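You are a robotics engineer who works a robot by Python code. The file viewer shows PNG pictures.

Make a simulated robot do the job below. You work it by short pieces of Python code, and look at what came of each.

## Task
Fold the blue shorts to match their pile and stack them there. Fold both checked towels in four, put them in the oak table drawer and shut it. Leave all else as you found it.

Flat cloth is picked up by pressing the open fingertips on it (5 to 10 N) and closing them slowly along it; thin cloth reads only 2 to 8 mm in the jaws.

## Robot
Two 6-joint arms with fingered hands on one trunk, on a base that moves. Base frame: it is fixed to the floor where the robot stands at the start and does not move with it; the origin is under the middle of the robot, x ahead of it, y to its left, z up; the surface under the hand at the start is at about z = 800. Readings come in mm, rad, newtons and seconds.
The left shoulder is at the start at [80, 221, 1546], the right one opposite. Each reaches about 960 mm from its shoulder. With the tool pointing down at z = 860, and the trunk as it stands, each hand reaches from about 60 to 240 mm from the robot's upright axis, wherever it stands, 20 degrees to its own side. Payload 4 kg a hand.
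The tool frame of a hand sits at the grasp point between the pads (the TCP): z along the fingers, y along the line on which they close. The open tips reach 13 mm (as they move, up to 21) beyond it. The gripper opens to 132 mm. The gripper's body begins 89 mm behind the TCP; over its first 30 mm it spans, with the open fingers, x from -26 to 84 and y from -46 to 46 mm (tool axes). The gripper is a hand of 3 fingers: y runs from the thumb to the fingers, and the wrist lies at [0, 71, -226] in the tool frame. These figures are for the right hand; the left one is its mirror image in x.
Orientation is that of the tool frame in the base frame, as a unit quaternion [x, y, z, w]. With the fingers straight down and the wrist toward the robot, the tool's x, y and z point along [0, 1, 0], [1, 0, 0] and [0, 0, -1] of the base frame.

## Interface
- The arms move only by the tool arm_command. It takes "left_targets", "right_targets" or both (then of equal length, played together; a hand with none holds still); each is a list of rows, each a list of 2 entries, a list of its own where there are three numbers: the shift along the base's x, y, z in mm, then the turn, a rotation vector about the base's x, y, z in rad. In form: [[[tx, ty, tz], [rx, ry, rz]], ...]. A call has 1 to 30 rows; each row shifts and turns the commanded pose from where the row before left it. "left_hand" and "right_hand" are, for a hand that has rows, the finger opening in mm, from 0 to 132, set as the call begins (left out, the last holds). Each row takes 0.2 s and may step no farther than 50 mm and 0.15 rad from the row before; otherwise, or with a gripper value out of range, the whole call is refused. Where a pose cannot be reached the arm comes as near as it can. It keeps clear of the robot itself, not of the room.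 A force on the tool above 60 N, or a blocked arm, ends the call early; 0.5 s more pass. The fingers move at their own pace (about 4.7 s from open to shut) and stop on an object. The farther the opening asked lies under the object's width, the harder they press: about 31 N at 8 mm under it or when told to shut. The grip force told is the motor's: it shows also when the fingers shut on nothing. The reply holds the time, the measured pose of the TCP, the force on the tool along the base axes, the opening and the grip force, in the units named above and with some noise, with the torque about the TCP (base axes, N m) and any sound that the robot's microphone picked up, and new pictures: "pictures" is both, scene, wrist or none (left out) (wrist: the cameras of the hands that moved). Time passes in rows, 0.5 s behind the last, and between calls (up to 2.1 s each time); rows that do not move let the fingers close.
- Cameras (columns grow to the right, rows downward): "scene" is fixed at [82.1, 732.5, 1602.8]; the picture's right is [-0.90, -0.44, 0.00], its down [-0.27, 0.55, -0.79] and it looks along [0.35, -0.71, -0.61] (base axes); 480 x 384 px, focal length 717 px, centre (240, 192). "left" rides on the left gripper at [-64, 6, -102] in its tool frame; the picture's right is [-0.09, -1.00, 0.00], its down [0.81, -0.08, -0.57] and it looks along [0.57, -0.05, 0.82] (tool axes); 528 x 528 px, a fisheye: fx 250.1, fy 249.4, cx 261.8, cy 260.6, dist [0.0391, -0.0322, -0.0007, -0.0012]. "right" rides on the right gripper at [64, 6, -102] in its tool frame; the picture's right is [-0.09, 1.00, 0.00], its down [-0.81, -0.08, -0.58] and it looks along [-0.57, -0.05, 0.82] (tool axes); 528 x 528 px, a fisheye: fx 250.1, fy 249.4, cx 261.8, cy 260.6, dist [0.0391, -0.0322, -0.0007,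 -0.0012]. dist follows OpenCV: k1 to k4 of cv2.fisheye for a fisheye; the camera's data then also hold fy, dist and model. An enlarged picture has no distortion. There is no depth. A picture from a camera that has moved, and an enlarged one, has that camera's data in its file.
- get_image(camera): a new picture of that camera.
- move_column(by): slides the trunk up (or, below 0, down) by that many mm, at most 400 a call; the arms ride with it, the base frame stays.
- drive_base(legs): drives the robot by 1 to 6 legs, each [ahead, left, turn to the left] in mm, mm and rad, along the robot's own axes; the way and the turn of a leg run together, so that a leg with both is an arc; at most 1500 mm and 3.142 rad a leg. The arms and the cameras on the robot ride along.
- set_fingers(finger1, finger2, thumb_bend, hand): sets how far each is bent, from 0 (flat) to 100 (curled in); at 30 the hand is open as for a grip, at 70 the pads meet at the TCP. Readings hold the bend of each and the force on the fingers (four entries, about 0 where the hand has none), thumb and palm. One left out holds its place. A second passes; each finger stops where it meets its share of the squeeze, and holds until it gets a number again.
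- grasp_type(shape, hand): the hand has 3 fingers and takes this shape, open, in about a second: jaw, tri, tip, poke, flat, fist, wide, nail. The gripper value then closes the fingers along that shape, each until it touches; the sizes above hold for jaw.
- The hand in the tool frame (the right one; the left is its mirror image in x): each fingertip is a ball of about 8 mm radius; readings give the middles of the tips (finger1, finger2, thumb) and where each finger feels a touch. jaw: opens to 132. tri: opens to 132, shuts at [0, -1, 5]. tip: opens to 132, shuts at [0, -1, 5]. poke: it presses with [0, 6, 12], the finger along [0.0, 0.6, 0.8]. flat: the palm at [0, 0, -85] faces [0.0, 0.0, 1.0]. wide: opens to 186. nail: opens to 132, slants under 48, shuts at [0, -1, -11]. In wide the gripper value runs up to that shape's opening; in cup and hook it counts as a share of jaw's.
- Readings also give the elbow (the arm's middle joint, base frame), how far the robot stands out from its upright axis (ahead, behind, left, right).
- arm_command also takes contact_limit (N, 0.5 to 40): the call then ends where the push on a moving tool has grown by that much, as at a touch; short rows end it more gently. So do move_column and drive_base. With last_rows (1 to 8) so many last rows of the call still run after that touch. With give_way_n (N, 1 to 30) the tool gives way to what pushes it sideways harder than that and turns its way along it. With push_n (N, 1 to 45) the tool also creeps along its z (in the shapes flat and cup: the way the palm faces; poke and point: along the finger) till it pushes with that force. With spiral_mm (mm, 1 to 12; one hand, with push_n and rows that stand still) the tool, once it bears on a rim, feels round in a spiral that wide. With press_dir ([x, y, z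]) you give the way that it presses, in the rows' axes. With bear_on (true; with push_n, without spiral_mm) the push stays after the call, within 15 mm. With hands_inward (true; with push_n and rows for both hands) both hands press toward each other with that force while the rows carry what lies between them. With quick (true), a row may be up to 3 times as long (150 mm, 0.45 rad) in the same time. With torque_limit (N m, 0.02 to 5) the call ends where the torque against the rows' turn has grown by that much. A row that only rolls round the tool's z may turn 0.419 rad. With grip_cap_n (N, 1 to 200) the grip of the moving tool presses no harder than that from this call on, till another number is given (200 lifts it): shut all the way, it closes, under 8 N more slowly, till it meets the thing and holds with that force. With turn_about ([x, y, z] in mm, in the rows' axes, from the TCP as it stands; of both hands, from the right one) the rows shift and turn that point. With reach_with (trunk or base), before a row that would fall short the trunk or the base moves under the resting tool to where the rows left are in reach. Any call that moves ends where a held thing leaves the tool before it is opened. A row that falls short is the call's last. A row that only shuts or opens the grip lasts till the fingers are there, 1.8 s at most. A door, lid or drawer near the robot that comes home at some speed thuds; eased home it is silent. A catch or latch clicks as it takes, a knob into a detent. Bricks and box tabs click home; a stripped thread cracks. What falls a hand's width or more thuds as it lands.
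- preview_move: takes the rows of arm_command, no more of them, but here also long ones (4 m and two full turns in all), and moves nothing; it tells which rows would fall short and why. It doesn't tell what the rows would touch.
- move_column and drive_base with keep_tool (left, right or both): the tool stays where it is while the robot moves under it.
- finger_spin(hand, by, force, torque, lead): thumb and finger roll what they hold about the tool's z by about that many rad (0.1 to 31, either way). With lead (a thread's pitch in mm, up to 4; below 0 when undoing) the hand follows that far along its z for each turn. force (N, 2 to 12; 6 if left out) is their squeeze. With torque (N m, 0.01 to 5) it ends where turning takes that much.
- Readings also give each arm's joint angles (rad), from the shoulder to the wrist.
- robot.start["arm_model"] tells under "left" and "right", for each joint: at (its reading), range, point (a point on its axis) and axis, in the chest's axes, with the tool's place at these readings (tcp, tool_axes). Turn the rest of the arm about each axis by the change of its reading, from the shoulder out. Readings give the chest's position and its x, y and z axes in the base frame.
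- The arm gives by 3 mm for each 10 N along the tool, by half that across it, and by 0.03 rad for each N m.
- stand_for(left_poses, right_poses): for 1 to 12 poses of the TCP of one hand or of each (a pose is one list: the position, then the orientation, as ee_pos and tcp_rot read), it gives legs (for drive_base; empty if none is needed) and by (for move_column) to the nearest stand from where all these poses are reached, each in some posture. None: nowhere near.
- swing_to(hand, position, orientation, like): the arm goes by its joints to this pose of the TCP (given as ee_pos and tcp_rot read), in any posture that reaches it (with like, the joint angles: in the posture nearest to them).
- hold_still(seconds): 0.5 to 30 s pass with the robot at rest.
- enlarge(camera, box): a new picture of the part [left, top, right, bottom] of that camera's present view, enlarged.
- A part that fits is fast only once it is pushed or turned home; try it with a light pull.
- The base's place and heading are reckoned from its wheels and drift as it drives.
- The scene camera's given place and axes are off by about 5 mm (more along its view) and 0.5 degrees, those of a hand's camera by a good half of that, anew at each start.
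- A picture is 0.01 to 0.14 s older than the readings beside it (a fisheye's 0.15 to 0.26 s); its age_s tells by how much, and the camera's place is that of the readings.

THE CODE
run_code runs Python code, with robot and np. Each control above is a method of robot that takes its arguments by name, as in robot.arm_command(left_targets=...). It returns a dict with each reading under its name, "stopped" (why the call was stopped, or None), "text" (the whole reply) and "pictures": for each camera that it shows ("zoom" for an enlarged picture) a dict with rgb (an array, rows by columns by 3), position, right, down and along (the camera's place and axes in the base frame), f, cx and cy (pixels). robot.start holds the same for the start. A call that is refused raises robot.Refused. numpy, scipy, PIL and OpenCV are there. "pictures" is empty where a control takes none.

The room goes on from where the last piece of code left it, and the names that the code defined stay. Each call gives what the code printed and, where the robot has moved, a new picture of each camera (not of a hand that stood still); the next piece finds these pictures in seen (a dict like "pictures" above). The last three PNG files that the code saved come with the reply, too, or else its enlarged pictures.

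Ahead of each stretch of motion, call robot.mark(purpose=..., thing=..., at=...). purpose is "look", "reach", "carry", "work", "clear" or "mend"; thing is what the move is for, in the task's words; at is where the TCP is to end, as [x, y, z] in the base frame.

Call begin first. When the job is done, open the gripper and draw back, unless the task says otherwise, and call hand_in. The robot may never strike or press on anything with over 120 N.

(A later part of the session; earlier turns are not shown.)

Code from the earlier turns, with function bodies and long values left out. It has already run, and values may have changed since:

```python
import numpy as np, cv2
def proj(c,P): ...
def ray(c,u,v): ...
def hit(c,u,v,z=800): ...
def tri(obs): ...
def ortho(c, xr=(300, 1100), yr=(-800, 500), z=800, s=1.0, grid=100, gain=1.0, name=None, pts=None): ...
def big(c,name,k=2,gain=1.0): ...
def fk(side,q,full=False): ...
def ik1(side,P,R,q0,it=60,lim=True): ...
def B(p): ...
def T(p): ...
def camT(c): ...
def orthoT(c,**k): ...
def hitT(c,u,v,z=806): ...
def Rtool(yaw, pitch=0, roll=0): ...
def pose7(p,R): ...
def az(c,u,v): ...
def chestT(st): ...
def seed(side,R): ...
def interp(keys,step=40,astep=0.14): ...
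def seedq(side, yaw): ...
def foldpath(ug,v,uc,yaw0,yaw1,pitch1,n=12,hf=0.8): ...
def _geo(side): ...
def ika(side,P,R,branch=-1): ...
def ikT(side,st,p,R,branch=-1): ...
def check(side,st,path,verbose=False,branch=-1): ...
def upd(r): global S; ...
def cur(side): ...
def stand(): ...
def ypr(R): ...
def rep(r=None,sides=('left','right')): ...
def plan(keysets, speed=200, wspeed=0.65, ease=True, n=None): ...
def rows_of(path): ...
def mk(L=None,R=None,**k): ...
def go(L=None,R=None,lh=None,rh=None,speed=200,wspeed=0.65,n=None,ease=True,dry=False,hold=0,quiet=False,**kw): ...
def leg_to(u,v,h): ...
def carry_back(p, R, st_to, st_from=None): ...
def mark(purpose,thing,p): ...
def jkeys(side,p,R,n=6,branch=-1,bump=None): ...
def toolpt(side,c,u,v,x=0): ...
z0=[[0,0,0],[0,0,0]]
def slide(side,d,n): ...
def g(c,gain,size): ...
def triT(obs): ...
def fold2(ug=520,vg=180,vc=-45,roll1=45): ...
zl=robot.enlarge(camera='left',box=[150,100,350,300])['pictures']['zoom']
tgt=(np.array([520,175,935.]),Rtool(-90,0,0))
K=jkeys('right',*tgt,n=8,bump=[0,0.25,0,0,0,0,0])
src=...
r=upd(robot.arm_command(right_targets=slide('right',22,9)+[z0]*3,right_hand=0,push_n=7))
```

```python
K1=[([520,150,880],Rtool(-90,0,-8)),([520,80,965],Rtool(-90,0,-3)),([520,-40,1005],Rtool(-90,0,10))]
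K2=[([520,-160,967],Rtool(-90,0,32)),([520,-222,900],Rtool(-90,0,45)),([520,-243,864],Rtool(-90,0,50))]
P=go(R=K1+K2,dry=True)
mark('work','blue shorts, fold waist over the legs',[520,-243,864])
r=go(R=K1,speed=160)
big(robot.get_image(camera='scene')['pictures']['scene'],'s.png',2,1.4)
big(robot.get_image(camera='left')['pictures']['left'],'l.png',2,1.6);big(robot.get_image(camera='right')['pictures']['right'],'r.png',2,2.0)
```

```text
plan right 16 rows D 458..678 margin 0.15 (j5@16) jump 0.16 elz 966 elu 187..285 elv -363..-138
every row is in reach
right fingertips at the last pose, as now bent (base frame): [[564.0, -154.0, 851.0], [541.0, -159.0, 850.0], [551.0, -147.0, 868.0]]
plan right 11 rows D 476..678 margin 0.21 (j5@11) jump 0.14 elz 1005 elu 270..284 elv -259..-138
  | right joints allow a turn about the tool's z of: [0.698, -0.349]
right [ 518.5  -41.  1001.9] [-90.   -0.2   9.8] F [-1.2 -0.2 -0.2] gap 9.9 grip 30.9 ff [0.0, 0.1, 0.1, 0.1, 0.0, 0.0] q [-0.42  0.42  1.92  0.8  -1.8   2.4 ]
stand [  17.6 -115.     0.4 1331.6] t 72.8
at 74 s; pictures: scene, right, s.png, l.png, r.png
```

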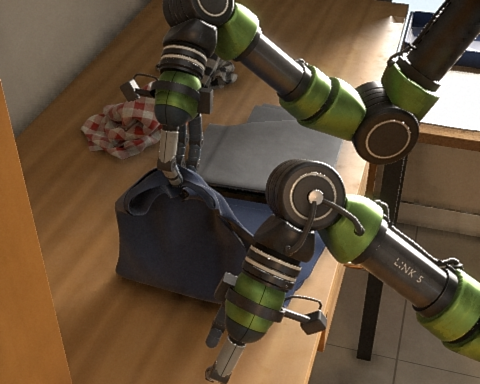

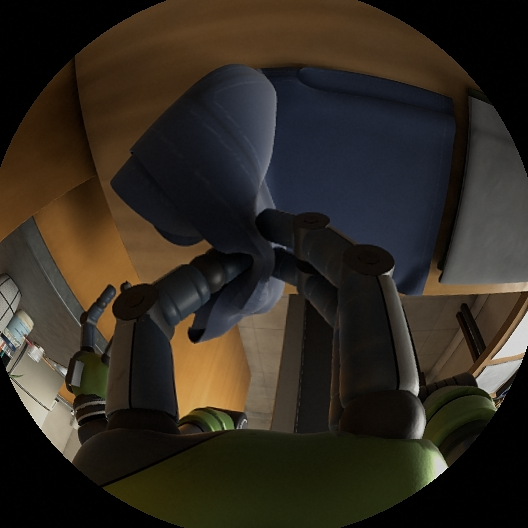

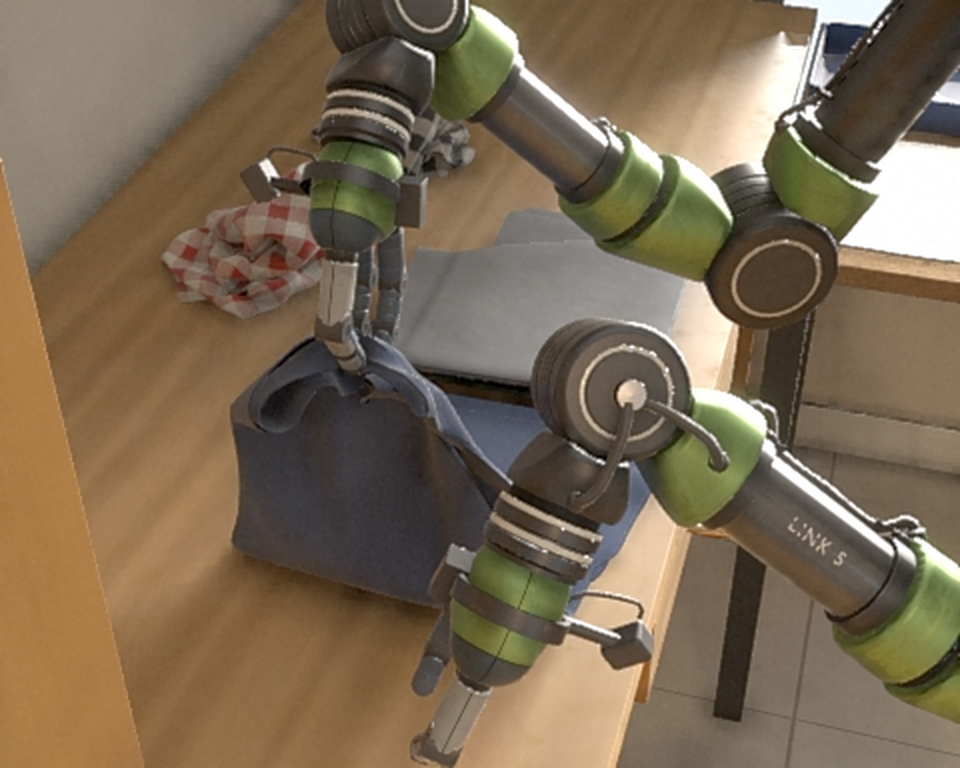

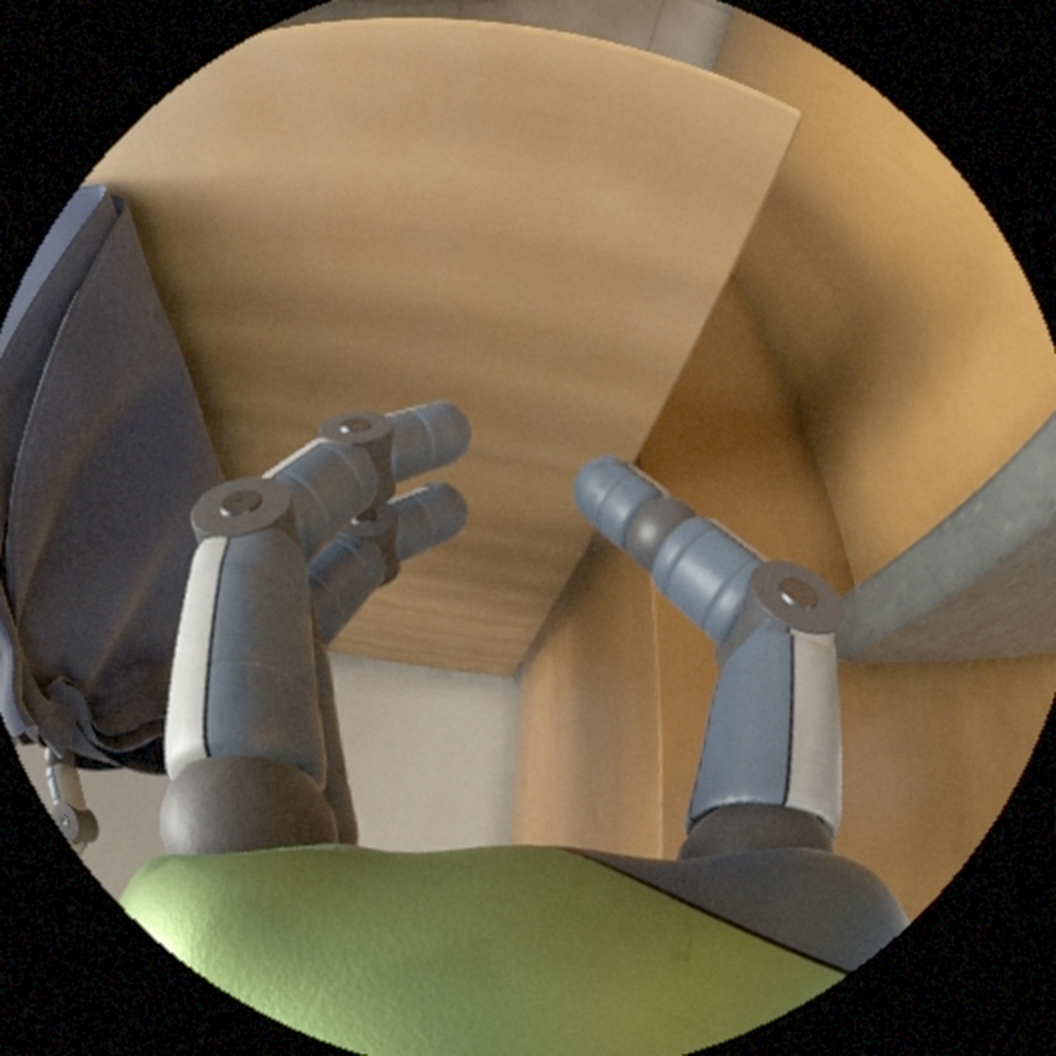

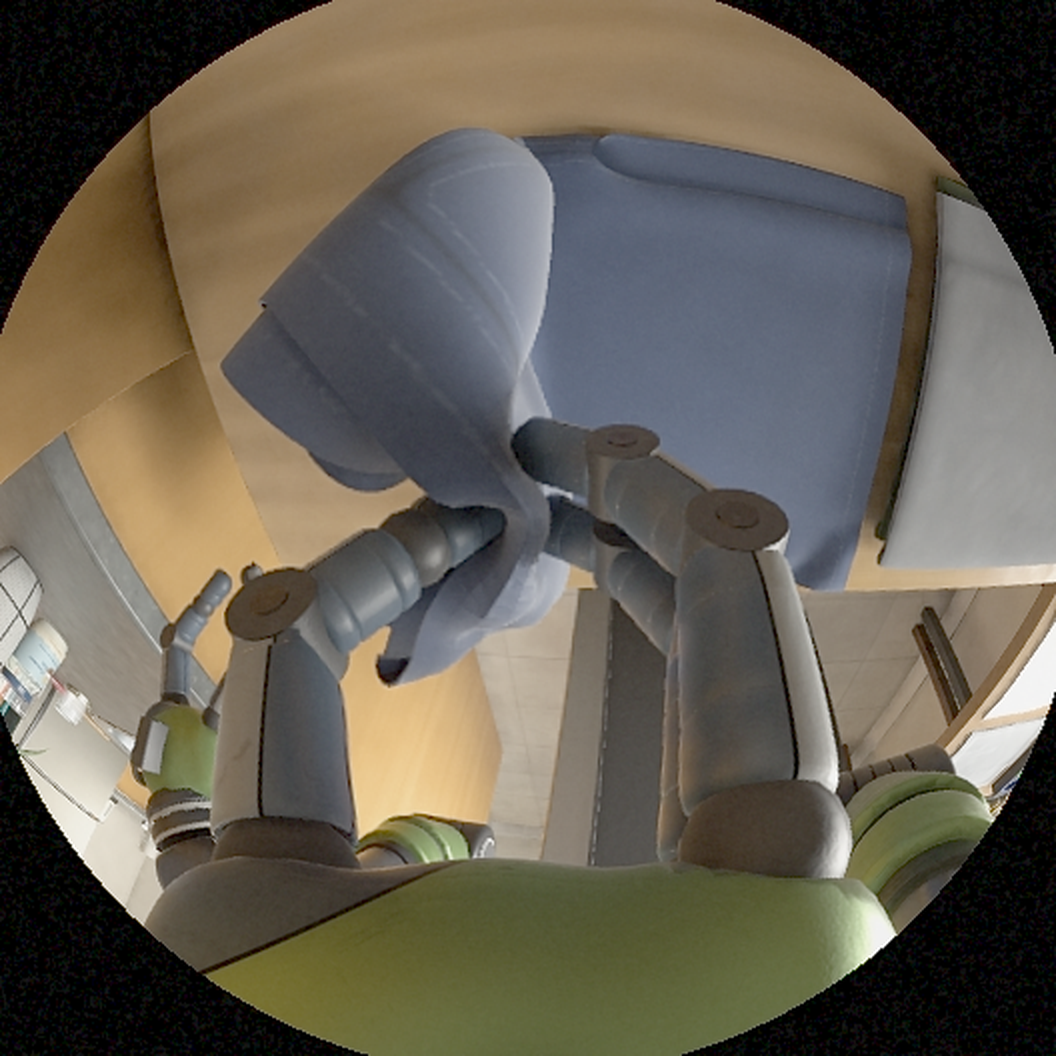

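```python
K2=[([520,-160,967],Rtool(-90,0,35)),([521,-222,902],Rtool(-90,0,50)),([522,-243,868],Rtool(-90,0,57))]
P=go(R=K2,dry=True)
r=go(R=K2,speed=150)
a=robot.enlarge(camera='scene',box=[120,100,360,330]); z=a['pictures']['zoom']; big(z,'z1.png',2,1.5)
orthoT(z,xr=(280,750),yr=(-450,100),z=812,s=1.8,name='o1.png',gain=1.5,grid=50)
big(robot.get_image(camera='right')['pictures']['right'],'r.png',2,2.0)
```

```text
plan right 8 rows D 458..598 margin 0.13 (j5@8) jump 0.18 elz 966 elu 187..268 elv -367..-260
every row is in reach
right fingertips at the last pose, as now bent (base frame): [[567.0, -151.0, 858.0], [544.0, -156.0, 857.0], [555.0, -148.0, 876.0]]
plan right 10 rows D 458..598 margin 0.13 (j5@10) jump 0.14 elz 966 elu 187..268 elv -367..-260
  | right joints allow a turn about the tool's z of: [1.396, -0.175]
right [ 522.9 -241.6  868.6] [-89.9   0.1  56.8] F [-2.5 -0.9  2.4] gap 9.5 grip 31.1 ff [0.0, 0.0, 0.0, 0.1, 0.0, 0.1] q [ 0.3   0.17  1.41  1.7  -1.87  1.61]
stand [  17.6 -115.     0.3 1331.6] t 77.1
at 77 s; pictures: scene, right, z1.png, o1.png, r.png
```

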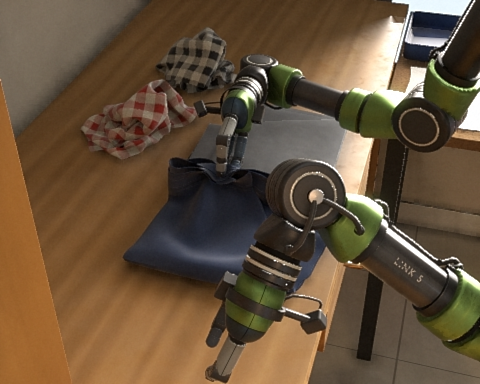

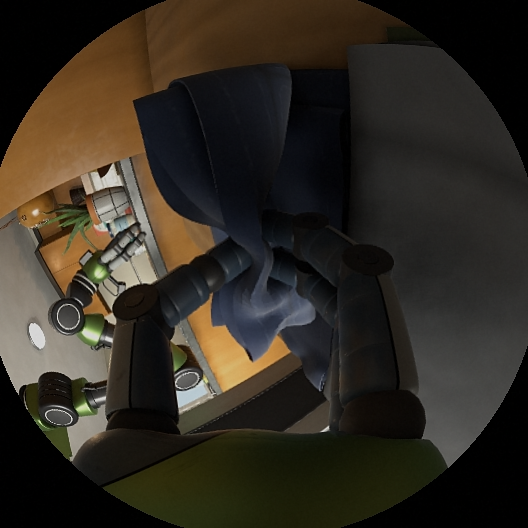

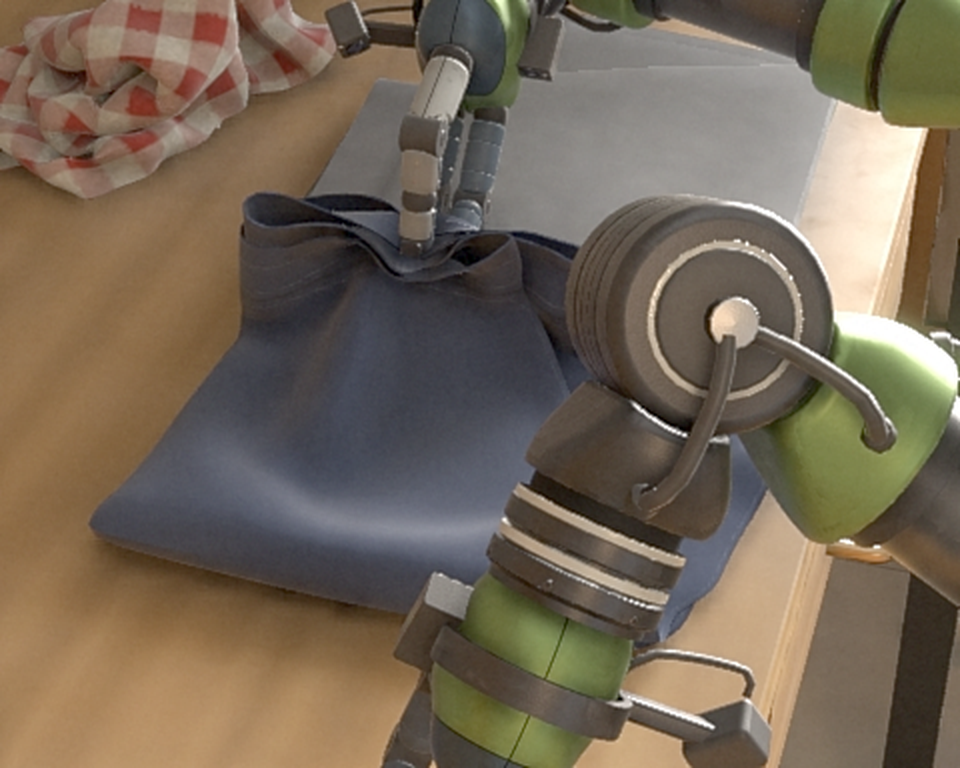

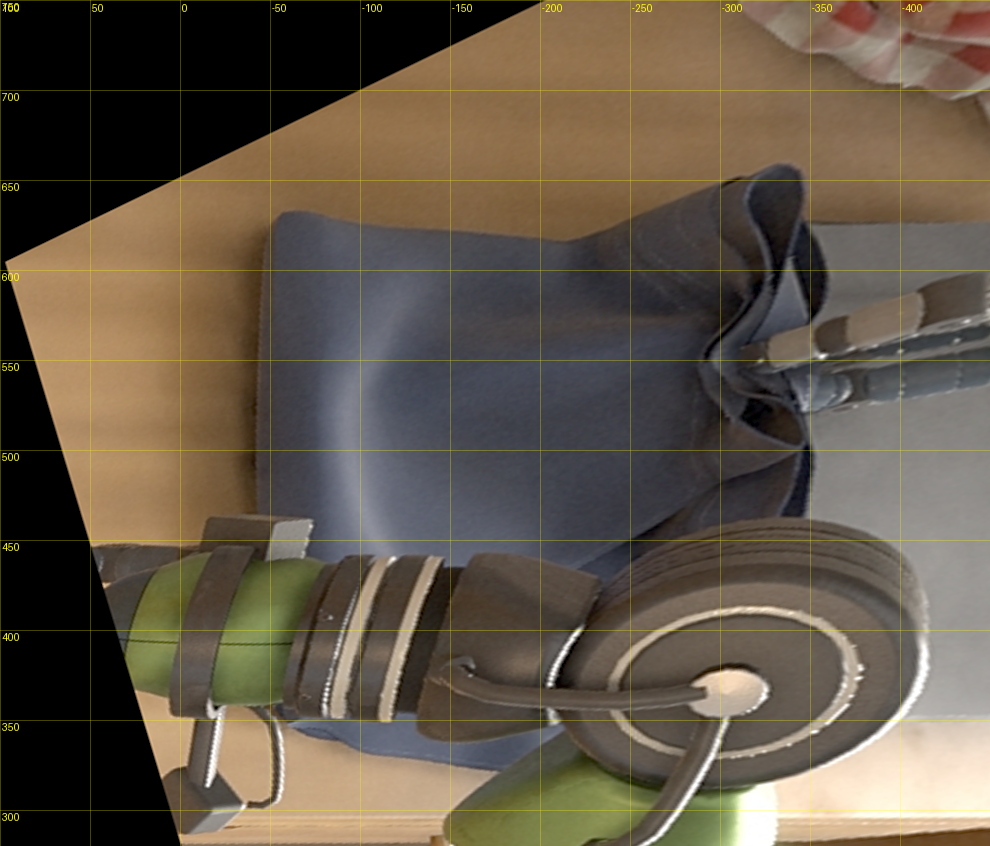

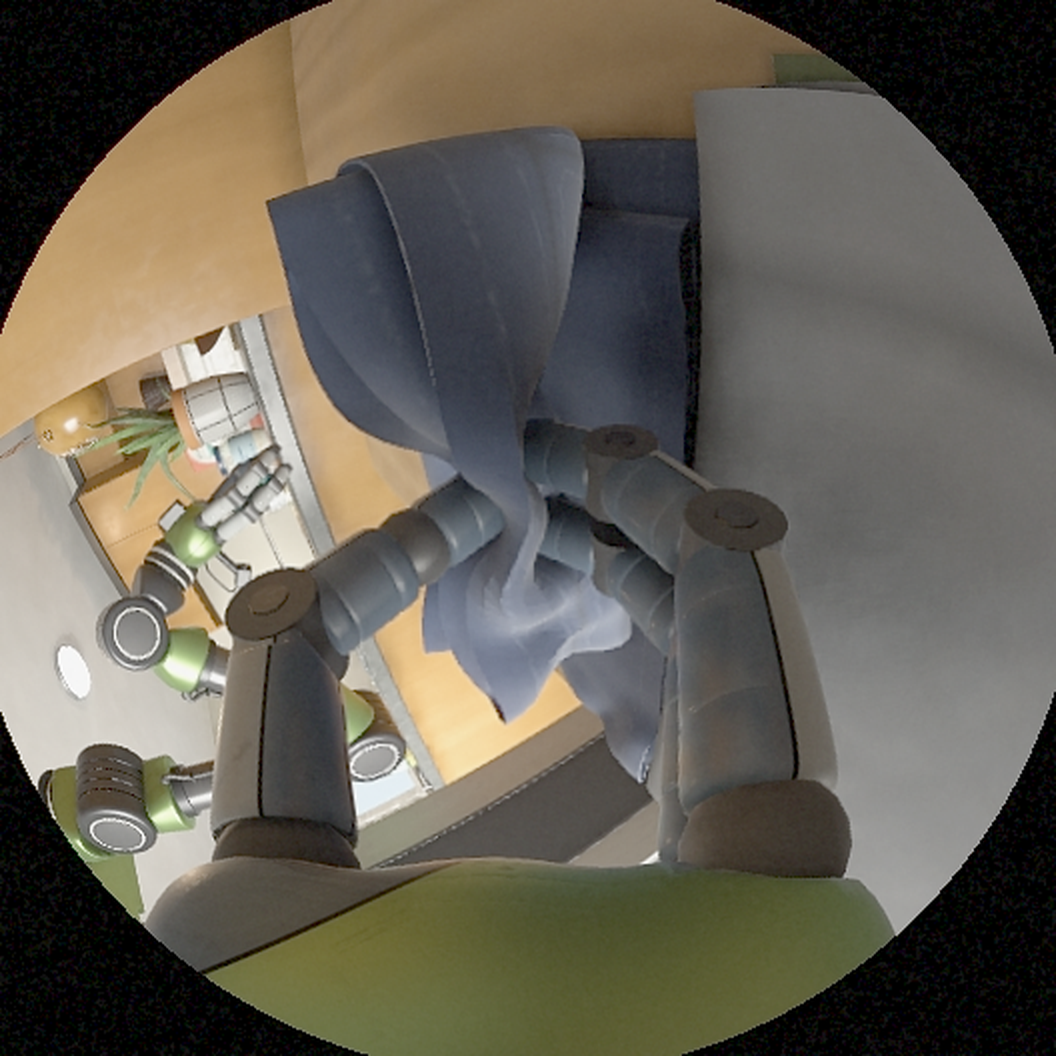

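```python
r=go(R=[([523,-256,876],Rtool(-90,0,62))],speed=60,quiet=True)
mark('clear','blue shorts',[523,-340,915])
r=go(R=[([523,-264,885],None)],rh=34,n=4,ease=False,quiet=True)
r=go(R=[([523,-305,893],Rtool(-90,0,56)),([515,-335,925],Rtool(-90,0,42))],speed=110)
a=robot.enlarge(camera='scene',box=[120,100,360,330]); z=a['pictures']['zoom']; big(z,'z1.png',2,1.5)
orthoT(z,xr=(280,750),yr=(-450,100),z=815,s=1.8,name='o1.png',gain=1.5,grid=50)
big(robot.get_image(camera='right')['pictures']['right'],'r.png',2,2.0)
```

```text
| right joints allow a turn about the tool's z of: [1.396, -0.175]
right [ 523.2 -257.   875.9] [-90.2   0.1  62.4] F [-3.1 -0.9  1.6] gap 9.5 grip 30.9 ff [0.0, 0.1, 0.0, 0.0, 0.1, 0.0] q [ 0.35  0.2   1.33  1.78 -1.92  1.6 ]
stand [  17.6 -115.     0.4 1331.6] t 78.2
  | right joints allow a turn about the tool's z of: [1.396, 0.0]
right [ 522.  -263.3  885.2] [-90.2   0.1  62.4] F [-2.1 -1.   1.1] gap 34.0 grip 0.0 ff [0.1, 0.0, 0.1, 0.1, 0.0, 0.0] q [ 0.36  0.2   1.36  1.8  -1.92  1.63]
stand [  17.6 -115.     0.3 1331.6] t 79.7
plan right 5 rows D 544..607 margin -0.03 (j5@5) jump 0.12 elz 971 elu 202..211 elv -391..-375
  | right hand out of reach, approached as far as the arm can: row 4 (row 4: joint 5 at its end (1 is at the shoulder); short by 5.0 mm and 0.017 rad)
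  | right joints allow a turn about the tool's z of: [1.396, 0.0]
right [ 520.1 -325.3  910.8] [-90.4   0.8  46.5] F [-2.5 -0.7  2.1] gap 34.0 grip 0.0 ff [0.0, 0.1, 0.0, 0.0, 0.0, 0.1] q [ 0.45  0.23  1.57  1.61 -2.01  1.79]
stand [  17.6 -115.     0.4 1331.6] t 81.2
at 81 s; pictures: scene, right, z1.png, o1.png, r.png
```

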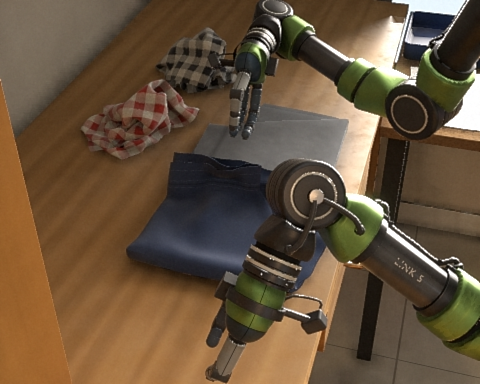

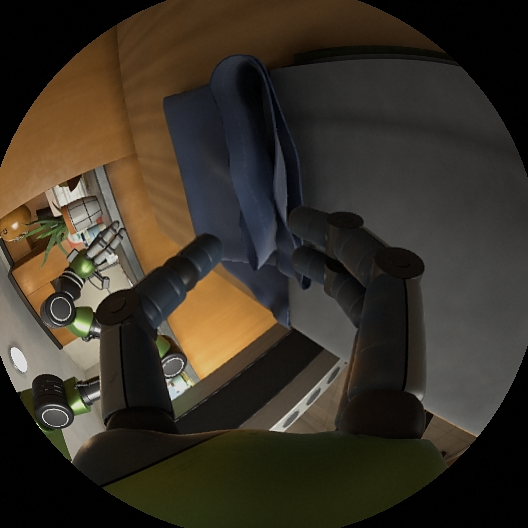

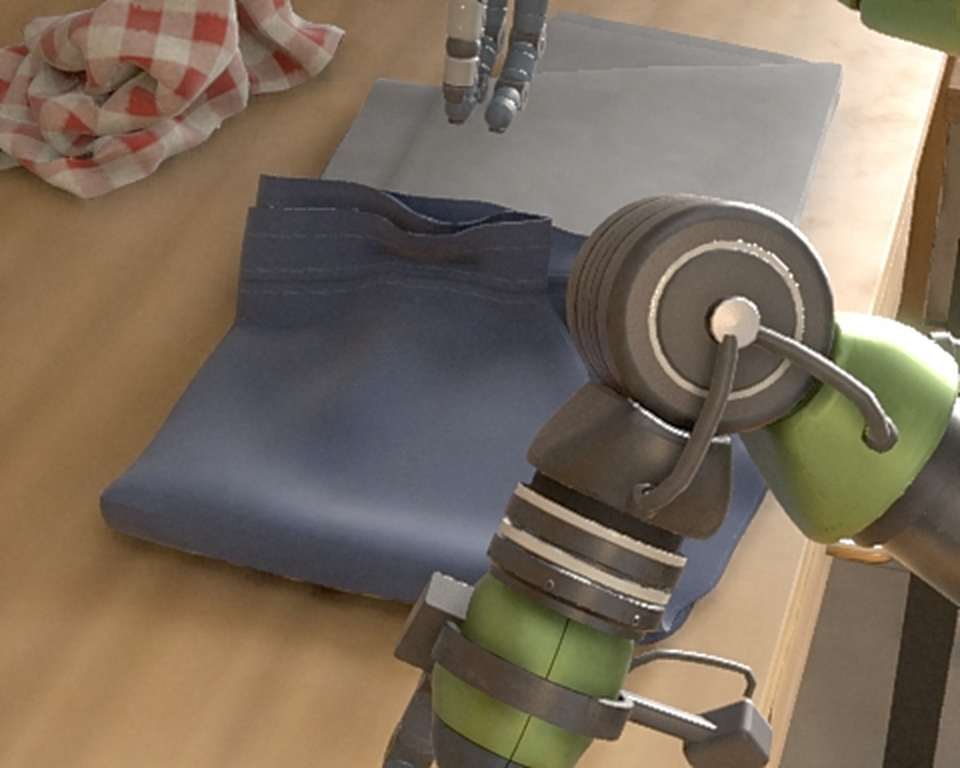

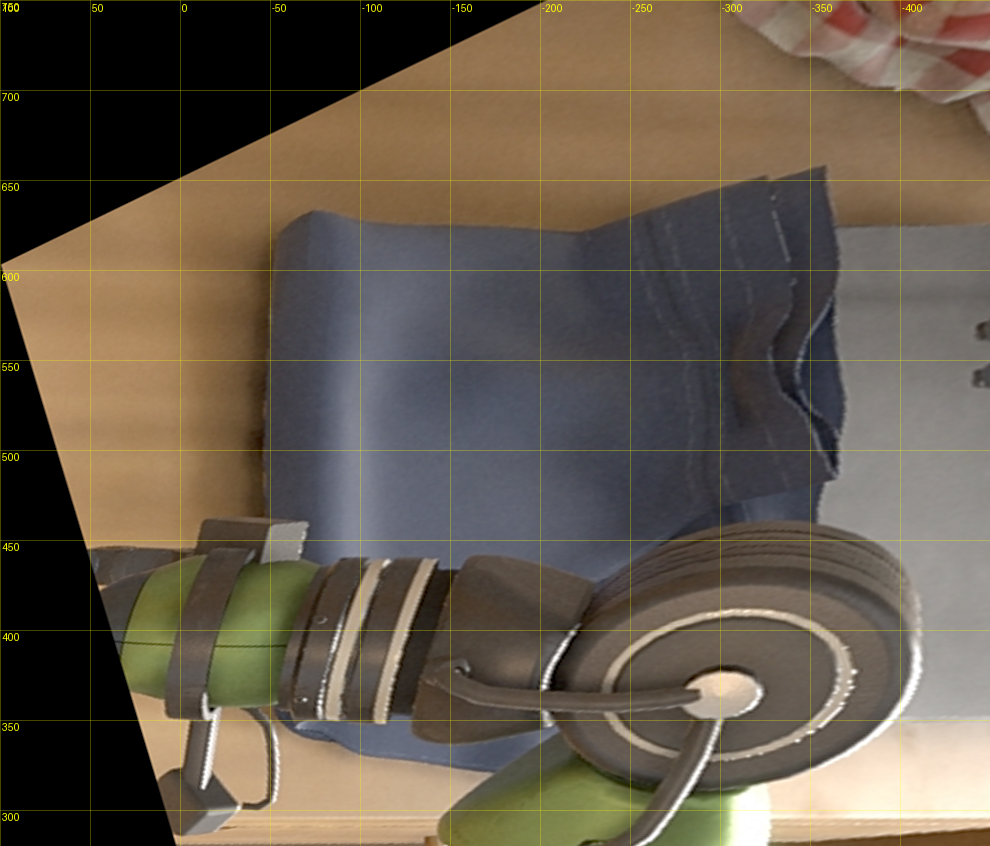

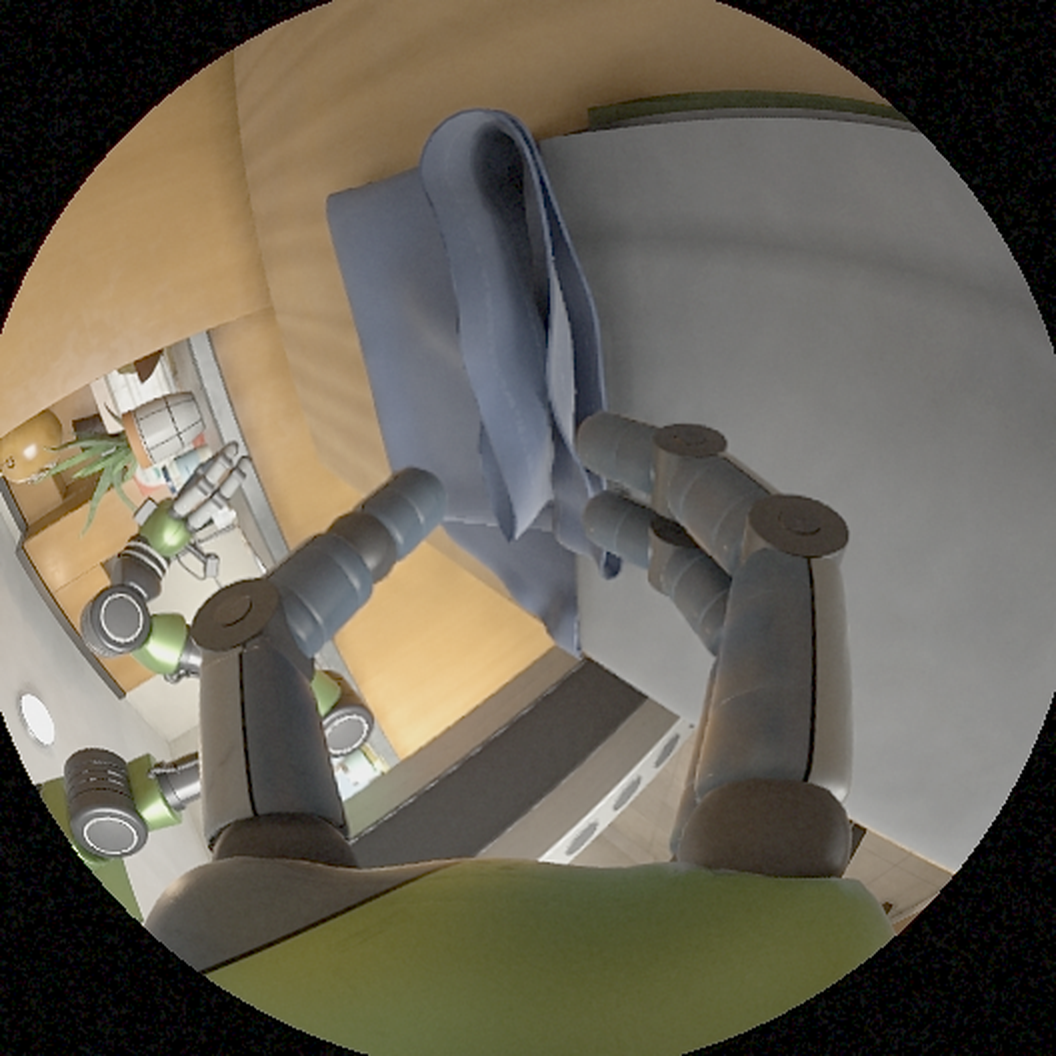

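```python
tr=[([490,-66,817],Rtool(-90)),([490,-96,817],Rtool(-90)),([490,-120,950],Rtool(-90,0,-15)),([510,-230,1085],Rtool(-65,15,-25)),([590,-350,1135],Rtool(-20,35,-12)),([635,-403,1120],Rtool(0,38,0)),([560,-403,1035],Rtool(0,38,0)),([460,-403,935],Rtool(0,35,0)),([377,-403,862],Rtool(0,30,0))]
tr=[(np.array(p,float),R) for p,R in tr]
for st in [stand(),(17.6,-200,0,1331),(17.6,-200,0,1400),(17.6,-115,0,1400)]:
    print(np.round(st),check('left',st,plan({'l':tr})['l']))
check('left',stand(),tr,True)
KL=[([450,60,915],Rtool(-88,12)),([488,-55,880],Rtool(-90,0))]
KR=[([520,-480,940],Rtool(-90,0,15)),([500,-680,960],Rtool(-90,10,-10))]
P=go(L=KL,R=KR,dry=True)
```

```text
[  18. -115.    0. 1332.] D 470..681 margin -0.68 (j5@10) jump 0.26 elz 976 elu 186..335 elv -162..39
[  18. -200.    0. 1331.] D 429..619 margin -0.76 (j5@11) jump 0.24 elz 964 elu 169..340 elv -205..-12
[  18. -200.    0. 1400.] D 444..623 margin -0.60 (j5@11) jump 0.21 elz 1031 elu 162..324 elv -191..-9
[  18. -115.    0. 1400.] D 485..683 margin -0.53 (j5@10) jump 0.27 elz 1041 elu 184..327 elv -153..43
[490. -66. 817.] [-0.55  0.24  1.64 -0.72 -2.15 -1.34] D 546 e 0.6 el [202.  40. 976.] wr [ 490. -136. 1042.]
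[490. -96. 817.] [-0.61  0.28  1.58 -0.7  -2.17 -1.28] D 560 e 0.7 el [211.  26. 982.] wr [ 490. -166. 1042.]
[ 490. -120.  950.] [-0.54  0.37  1.89 -0.58 -2.41 -1.44] D 482 e 0.3 el [243.  17. 996.] wr [ 490. -130. 1186.]
[ 510. -230. 1085.] [-0.66  0.66  1.87 -0.25 -2.68 -0.62] D 487 e 0.3 el [ 300.  -54. 1058.] wr [ 481. -193. 1316.]
[ 590. -350. 1135.] [-0.81  0.96  1.37  0.05 -2.38  0.55] D 603 e 0.6 el [ 325. -131. 1148.] wr [ 515. -327. 1357.]
[ 635. -403. 1120.] [-0.84  1.17  0.86  0.03 -2.06  0.85] D 683 e 0.8 el [ 336. -163. 1221.] wr [ 552. -403. 1340.]
[ 560. -403. 1035.] [-0.93  0.89  1.17  0.03 -2.09  0.94] D 640 e 0.9 el [ 285. -148. 1127.] wr [ 477. -403. 1255.]
[ 460. -403.  935.] [-1.05  0.65  1.33  0.08 -2.03  1.08] D 611 e 1.2 el [ 224. -118. 1057.] wr [ 389. -402. 1159.]
[ 377. -403.  862.] [-1.15  0.52  1.35  0.17 -1.94  1.2 ] D 607 e 1.5 el [ 186.  -95. 1025.] wr [ 326. -402. 1092.]
plan left 11 rows D 295..508 margin -0.26 (j5@11) jump 0.10 elz 955 elu 10..211 elv 36..111
plan right 11 rows D 535..563 margin -0.38 (j5@9) jump 0.13 elz 975 elu 209..257 elv -494..-389
left hand would fall short: row 4, 5, 6, 7, 8, 9, 10, 11 (row 4: joint 5 at its end (1 is at the shoulder); short by 29.0 mm and 0.052 rad; the last pose is in reach with the trunk moved by 150.0 mm; with reach_with the robot looks for a place from which the rows are in reach)
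right hand would fall short: row 1, 2, 3, 4, 5, 6, 7, 8, 9, 10, 11 (row 1: joint 5 at its end (1 is at the shoulder); short by 14.0 mm and 0.052 rad; the last pose is in reach with the trunk moved by 200.0 mm; with reach_with the robot looks for a place from which the rows are in reach)
left fingertips at the last pose, as now bent (base frame): [[482.0, 4.0, 875.0], [505.0, 8.0, 875.0], [486.0, 48.0, 876.0]]
right fingertips at the last pose, as now bent (base frame): [[622.0, -610.0, 962.0], [598.0, -615.0, 958.0], [602.0, -563.0, 952.0]]
at 81 s; pictures: scene
```

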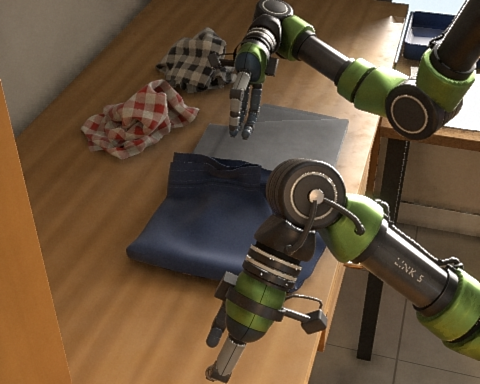

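```python
KR=[([510,-220,930],Rtool(-90,0,28)),([492,-90,890],Rtool(-90,0,6)),([490,-66,850],Rtool(-90,0,0))]
P=go(R=KR,dry=True)
tr1=[([490,-66,817],Rtool(-90)),([490,-96,817],Rtool(-90)),([492,-125,880],Rtool(-88,6,-6))]
print(check('right',stand(),[(np.array(p,float),R) for p,R in tr1],True))
stH=(17.6,-115,0.3,1581)
tr2=[([492,-125,1130],Rtool(-88,6,-6)),([560,-260,1140],Rtool(-50,30,-12)),([640,-385,1138],Rtool(-8,45,-3)),([630,-403,1112],Rtool(0,46,0)),([555,-403,1030],Rtool(0,44,0)),([460,-403,935],Rtool(0,38,0)),([377,-403,862],Rtool(0,30,0))]
tr2=[(np.array(p,float),R) for p,R in tr2]
print(check('right',stH,tr2,True)); print(check('right',stH,plan({'r':tr2})['r']))
```

```text
plan right 9 rows D 461..563 margin -0.00 (j5@0) jump 0.15 elz 966 elu 191..209 elv -389..-285
every row is in reach
right fingertips at the last pose, as now bent (base frame): [[510.0, -7.0, 845.0], [486.0, -11.0, 845.0], [489.0, 42.0, 847.0]]
[490. -66. 817.] [-0.46  0.18  1.72  0.61 -1.54  2.13] D 527 e 0.6 el [ 190. -290.  969.] wr [ 490. -137. 1042.]
[490. -96. 817.] [-0.4   0.14  1.76  0.63 -1.58  2.09] D 516 e 0.5 el [ 182. -300.  966.] wr [ 490. -167. 1042.]
[ 492. -125.  880.] [-0.41  0.15  1.96  0.52 -1.76  2.1 ] D 464 e 0.4 el [ 185. -298.  967.] wr [ 471. -172. 1111.]
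D 463..526 margin 0.25 (j5@2) jump 0.20 elz 966 elu 182..190 elv -300..-289
[ 492. -125. 1130.] [-0.41  0.15  1.96  0.52 -1.76  2.1 ] D 464 e 0.4 el [ 185. -298. 1216.] wr [ 471. -172. 1361.]
[ 560. -260. 1140.] [-0.17  0.13  2.01  0.33 -2.03  1.07] D 450 e 0.2 el [ 182. -322. 1214.] wr [ 487. -268. 1365.]
[ 640. -385. 1138.] [ 0.11  0.21  1.85  0.05 -1.97  0.01] D 494 e 0.1 el [ 211. -349. 1222.] wr [ 530. -384. 1347.]
[ 630. -403. 1112.] [ 0.16  0.16  1.83  0.02 -1.88 -0.15] D 498 e 0.1 el [ 192. -352. 1217.] wr [ 517. -403. 1320.]
[ 555. -403. 1030.] [ 0.19 -0.06  1.85  0.01 -1.72 -0.18] D 493 e 0.2 el [ 113. -339. 1205.] wr [ 449. -403. 1241.]
[ 460. -403.  935.] [ 0.24 -0.24  1.77 -0.01 -1.56 -0.23] D 513 e 0.3 el [  46. -324. 1208.] wr [ 377. -403. 1156.]
[ 377. -403.  862.] [ 0.29 -0.33  1.65 -0.05 -1.49 -0.27] D 543 e 0.5 el [  16. -313. 1214.] wr [ 326. -402. 1093.]
D 450..542 margin -0.02 (j5@1) jump 1.05 elz 1204 elu 16..211 elv -351..-298
D 450..542 margin -0.05 (j5@9) jump 0.20 elz 1204 elu 16..213 elv -351..-298
at 81 s; pictures: scene
```

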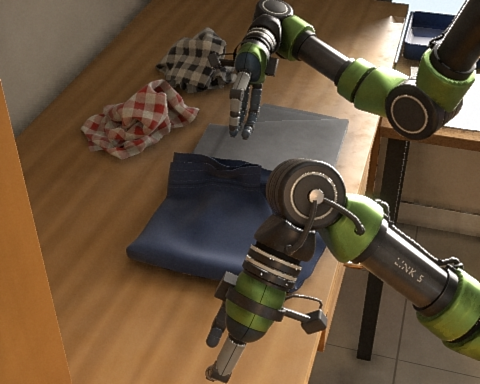

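```python
mark('reach','folded blue shorts',[490,-66,817])
r=go(R=[([510,-220,935],Rtool(-90,0,28)),([492,-100,905],Rtool(-90,0,6)),([488,-66,875],Rtool(-90,0,0))],rh=60,speed=170)
c=robot.get_image(camera='right')['pictures']['right']; orthoT(c,xr=(280,700),yr=(-450,100),z=815,s=1.8,name='o1.png',gain=2,grid=50)
c=robot.get_image(camera='left')['pictures']['left']
zl=robot.enlarge(camera='left',box=[0,60,180,400])['pictures']['zoom']; big(zl,'l.png',2,1.7)
orthoT(c,xr=(280,700),yr=(-450,100),z=805,s=1.8,name='o2.png',gain=1.7,grid=50)
```

```text
plan right 10 rows D 456..563 margin -0.00 (j5@0) jump 0.14 elz 967 elu 194..209 elv -389..-282
  | right joints allow a turn about the tool's z of: [0.698, -0.524]
right [487.6 -64.8 875.4] [-90.   -0.4  -0.1] F [-1.   0.9  0.6] gap 59.2 grip 0.1 ff [0.1, 0.0, 0.0, 0.0, 0.0, 0.0] q [-0.47  0.22  1.84  0.61 -1.67  2.24]
stand [  17.6 -115.     0.3 1331.6] t 83.8
at 84 s; pictures: scene, right, o1.png, l.png, o2.png
```

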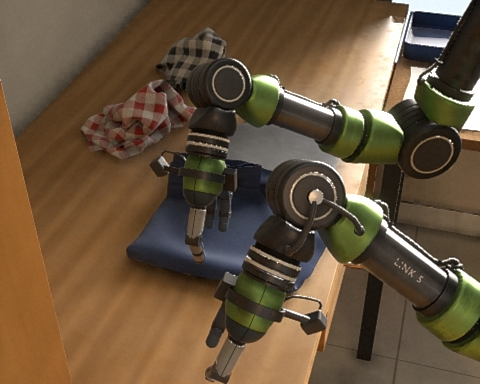

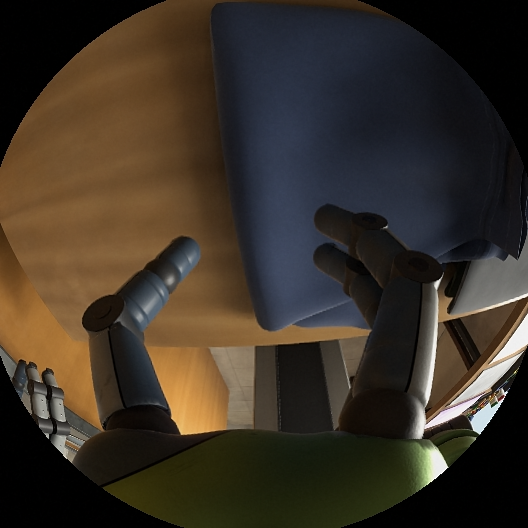

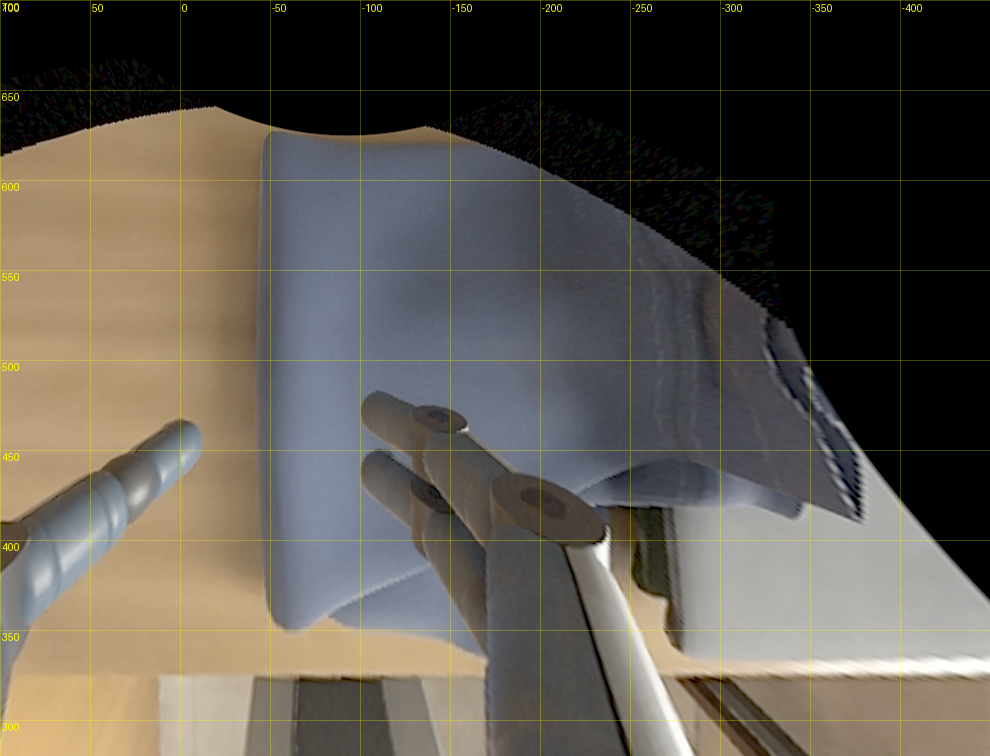

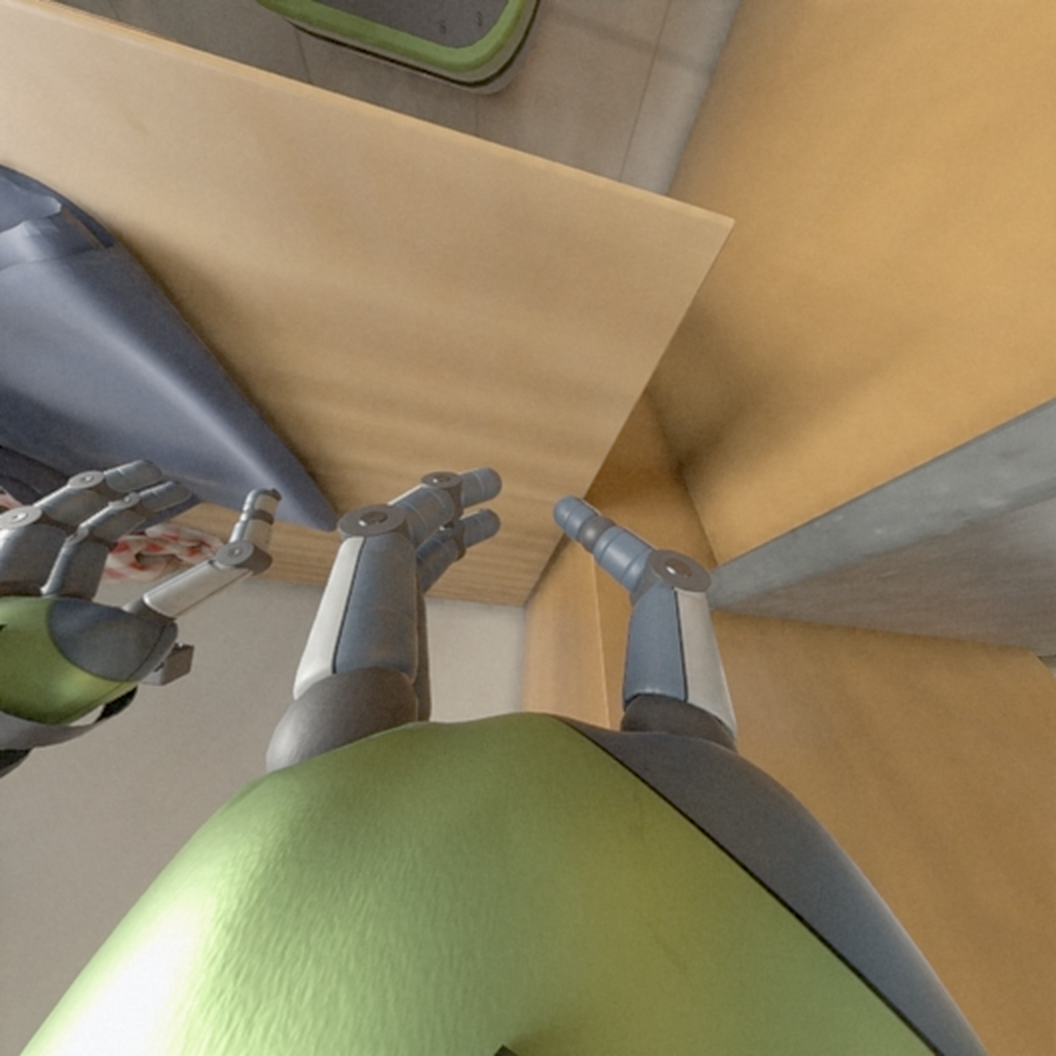

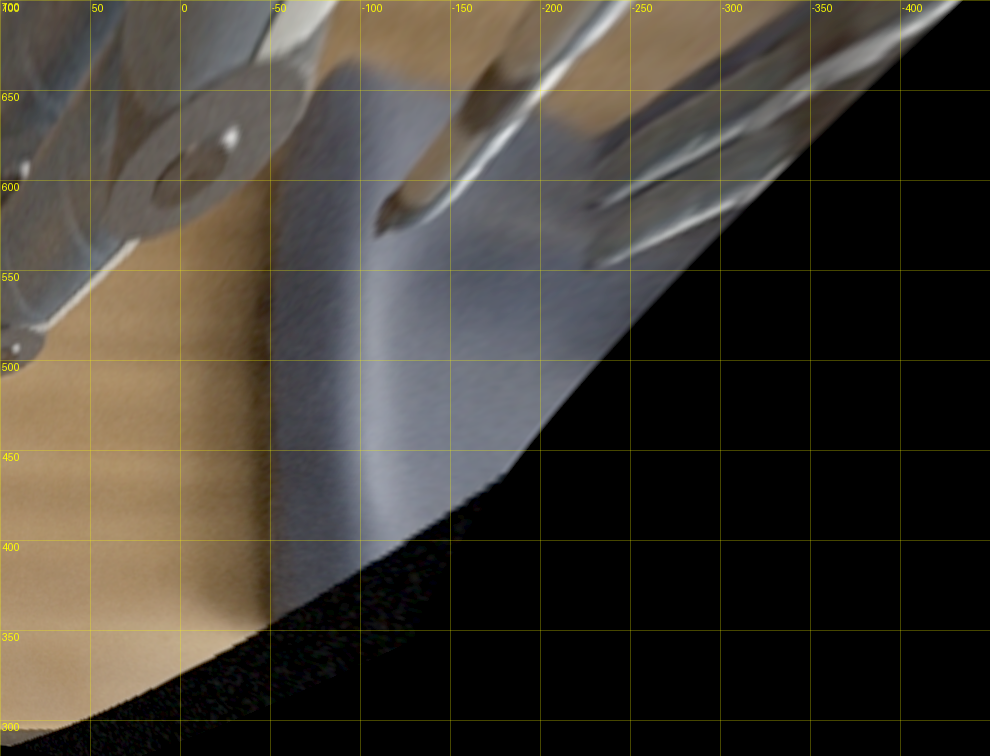

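```python
r=go(R=[([490,-63,826],Rtool(-90,0,-2))],speed=100)
r=upd(robot.arm_command(right_targets=[z0]*5,push_n=7)); rep(r,['right'])
mark('work','folded blue shorts, pinch the fold',[490,-85,818])
r=upd(robot.arm_command(right_targets=slide('right',20,9)+[z0]*4,right_hand=0,push_n=7)); rep(r,['right'])
big(robot.get_image(camera='right')['pictures']['right'],'r.png',2,2.0)
big(robot.enlarge(camera='scene',box=[110,170,310,330])['pictures']['zoom'],'z1.png',2,1.5)
```

```text
plan right 4 rows D 496..524 margin 0.33 (j5@0) jump 0.04 elz 971 elu 195..204 elv -284..-281
  | right joints allow a turn about the tool's z of: [0.698, -0.698]
right [490.1 -63.3 826.1] [-90.   -0.   -1.6] F [-0.3  0.5  0.1] gap 59.2 grip 0.1 ff [0.0, 0.0, 0.0, 0.0, 0.0, 0.0] q [-0.48  0.19  1.73  0.58 -1.57  2.17]
stand [  17.6 -115.     0.3 1331.6] t 85.0
  | right joints allow a turn about the tool's z of: [0.698, -0.698]
right [489.9 -62.9 820.4] [-90.1   0.1  -2. ] F [-1.5  0.7  5.3] gap 59.2 grip 0.1 ff [0.1, 0.0, 0.0, 0.0, 0.0, 0.1] q [-0.49  0.19  1.72  0.57 -1.56  2.16]
stand [  17.6 -115.     0.4 1331.7] t 86.5
  | right joints allow a turn about the tool's z of: [0.873, -0.698]
right [490.5 -83.8 822. ] [-90.  -0.  -2.] F [-0.4  0.1  6. ] gap 15.0 grip 31.1 ff [0.0, 0.0, 0.0, 0.0, 0.1, 0.0] q [-0.45  0.17  1.75  0.59 -1.59  2.13]
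stand [  17.6 -115.     0.3 1331.6] t 90.0
at 91 s; pictures: scene, right, r.png, z1.png
```

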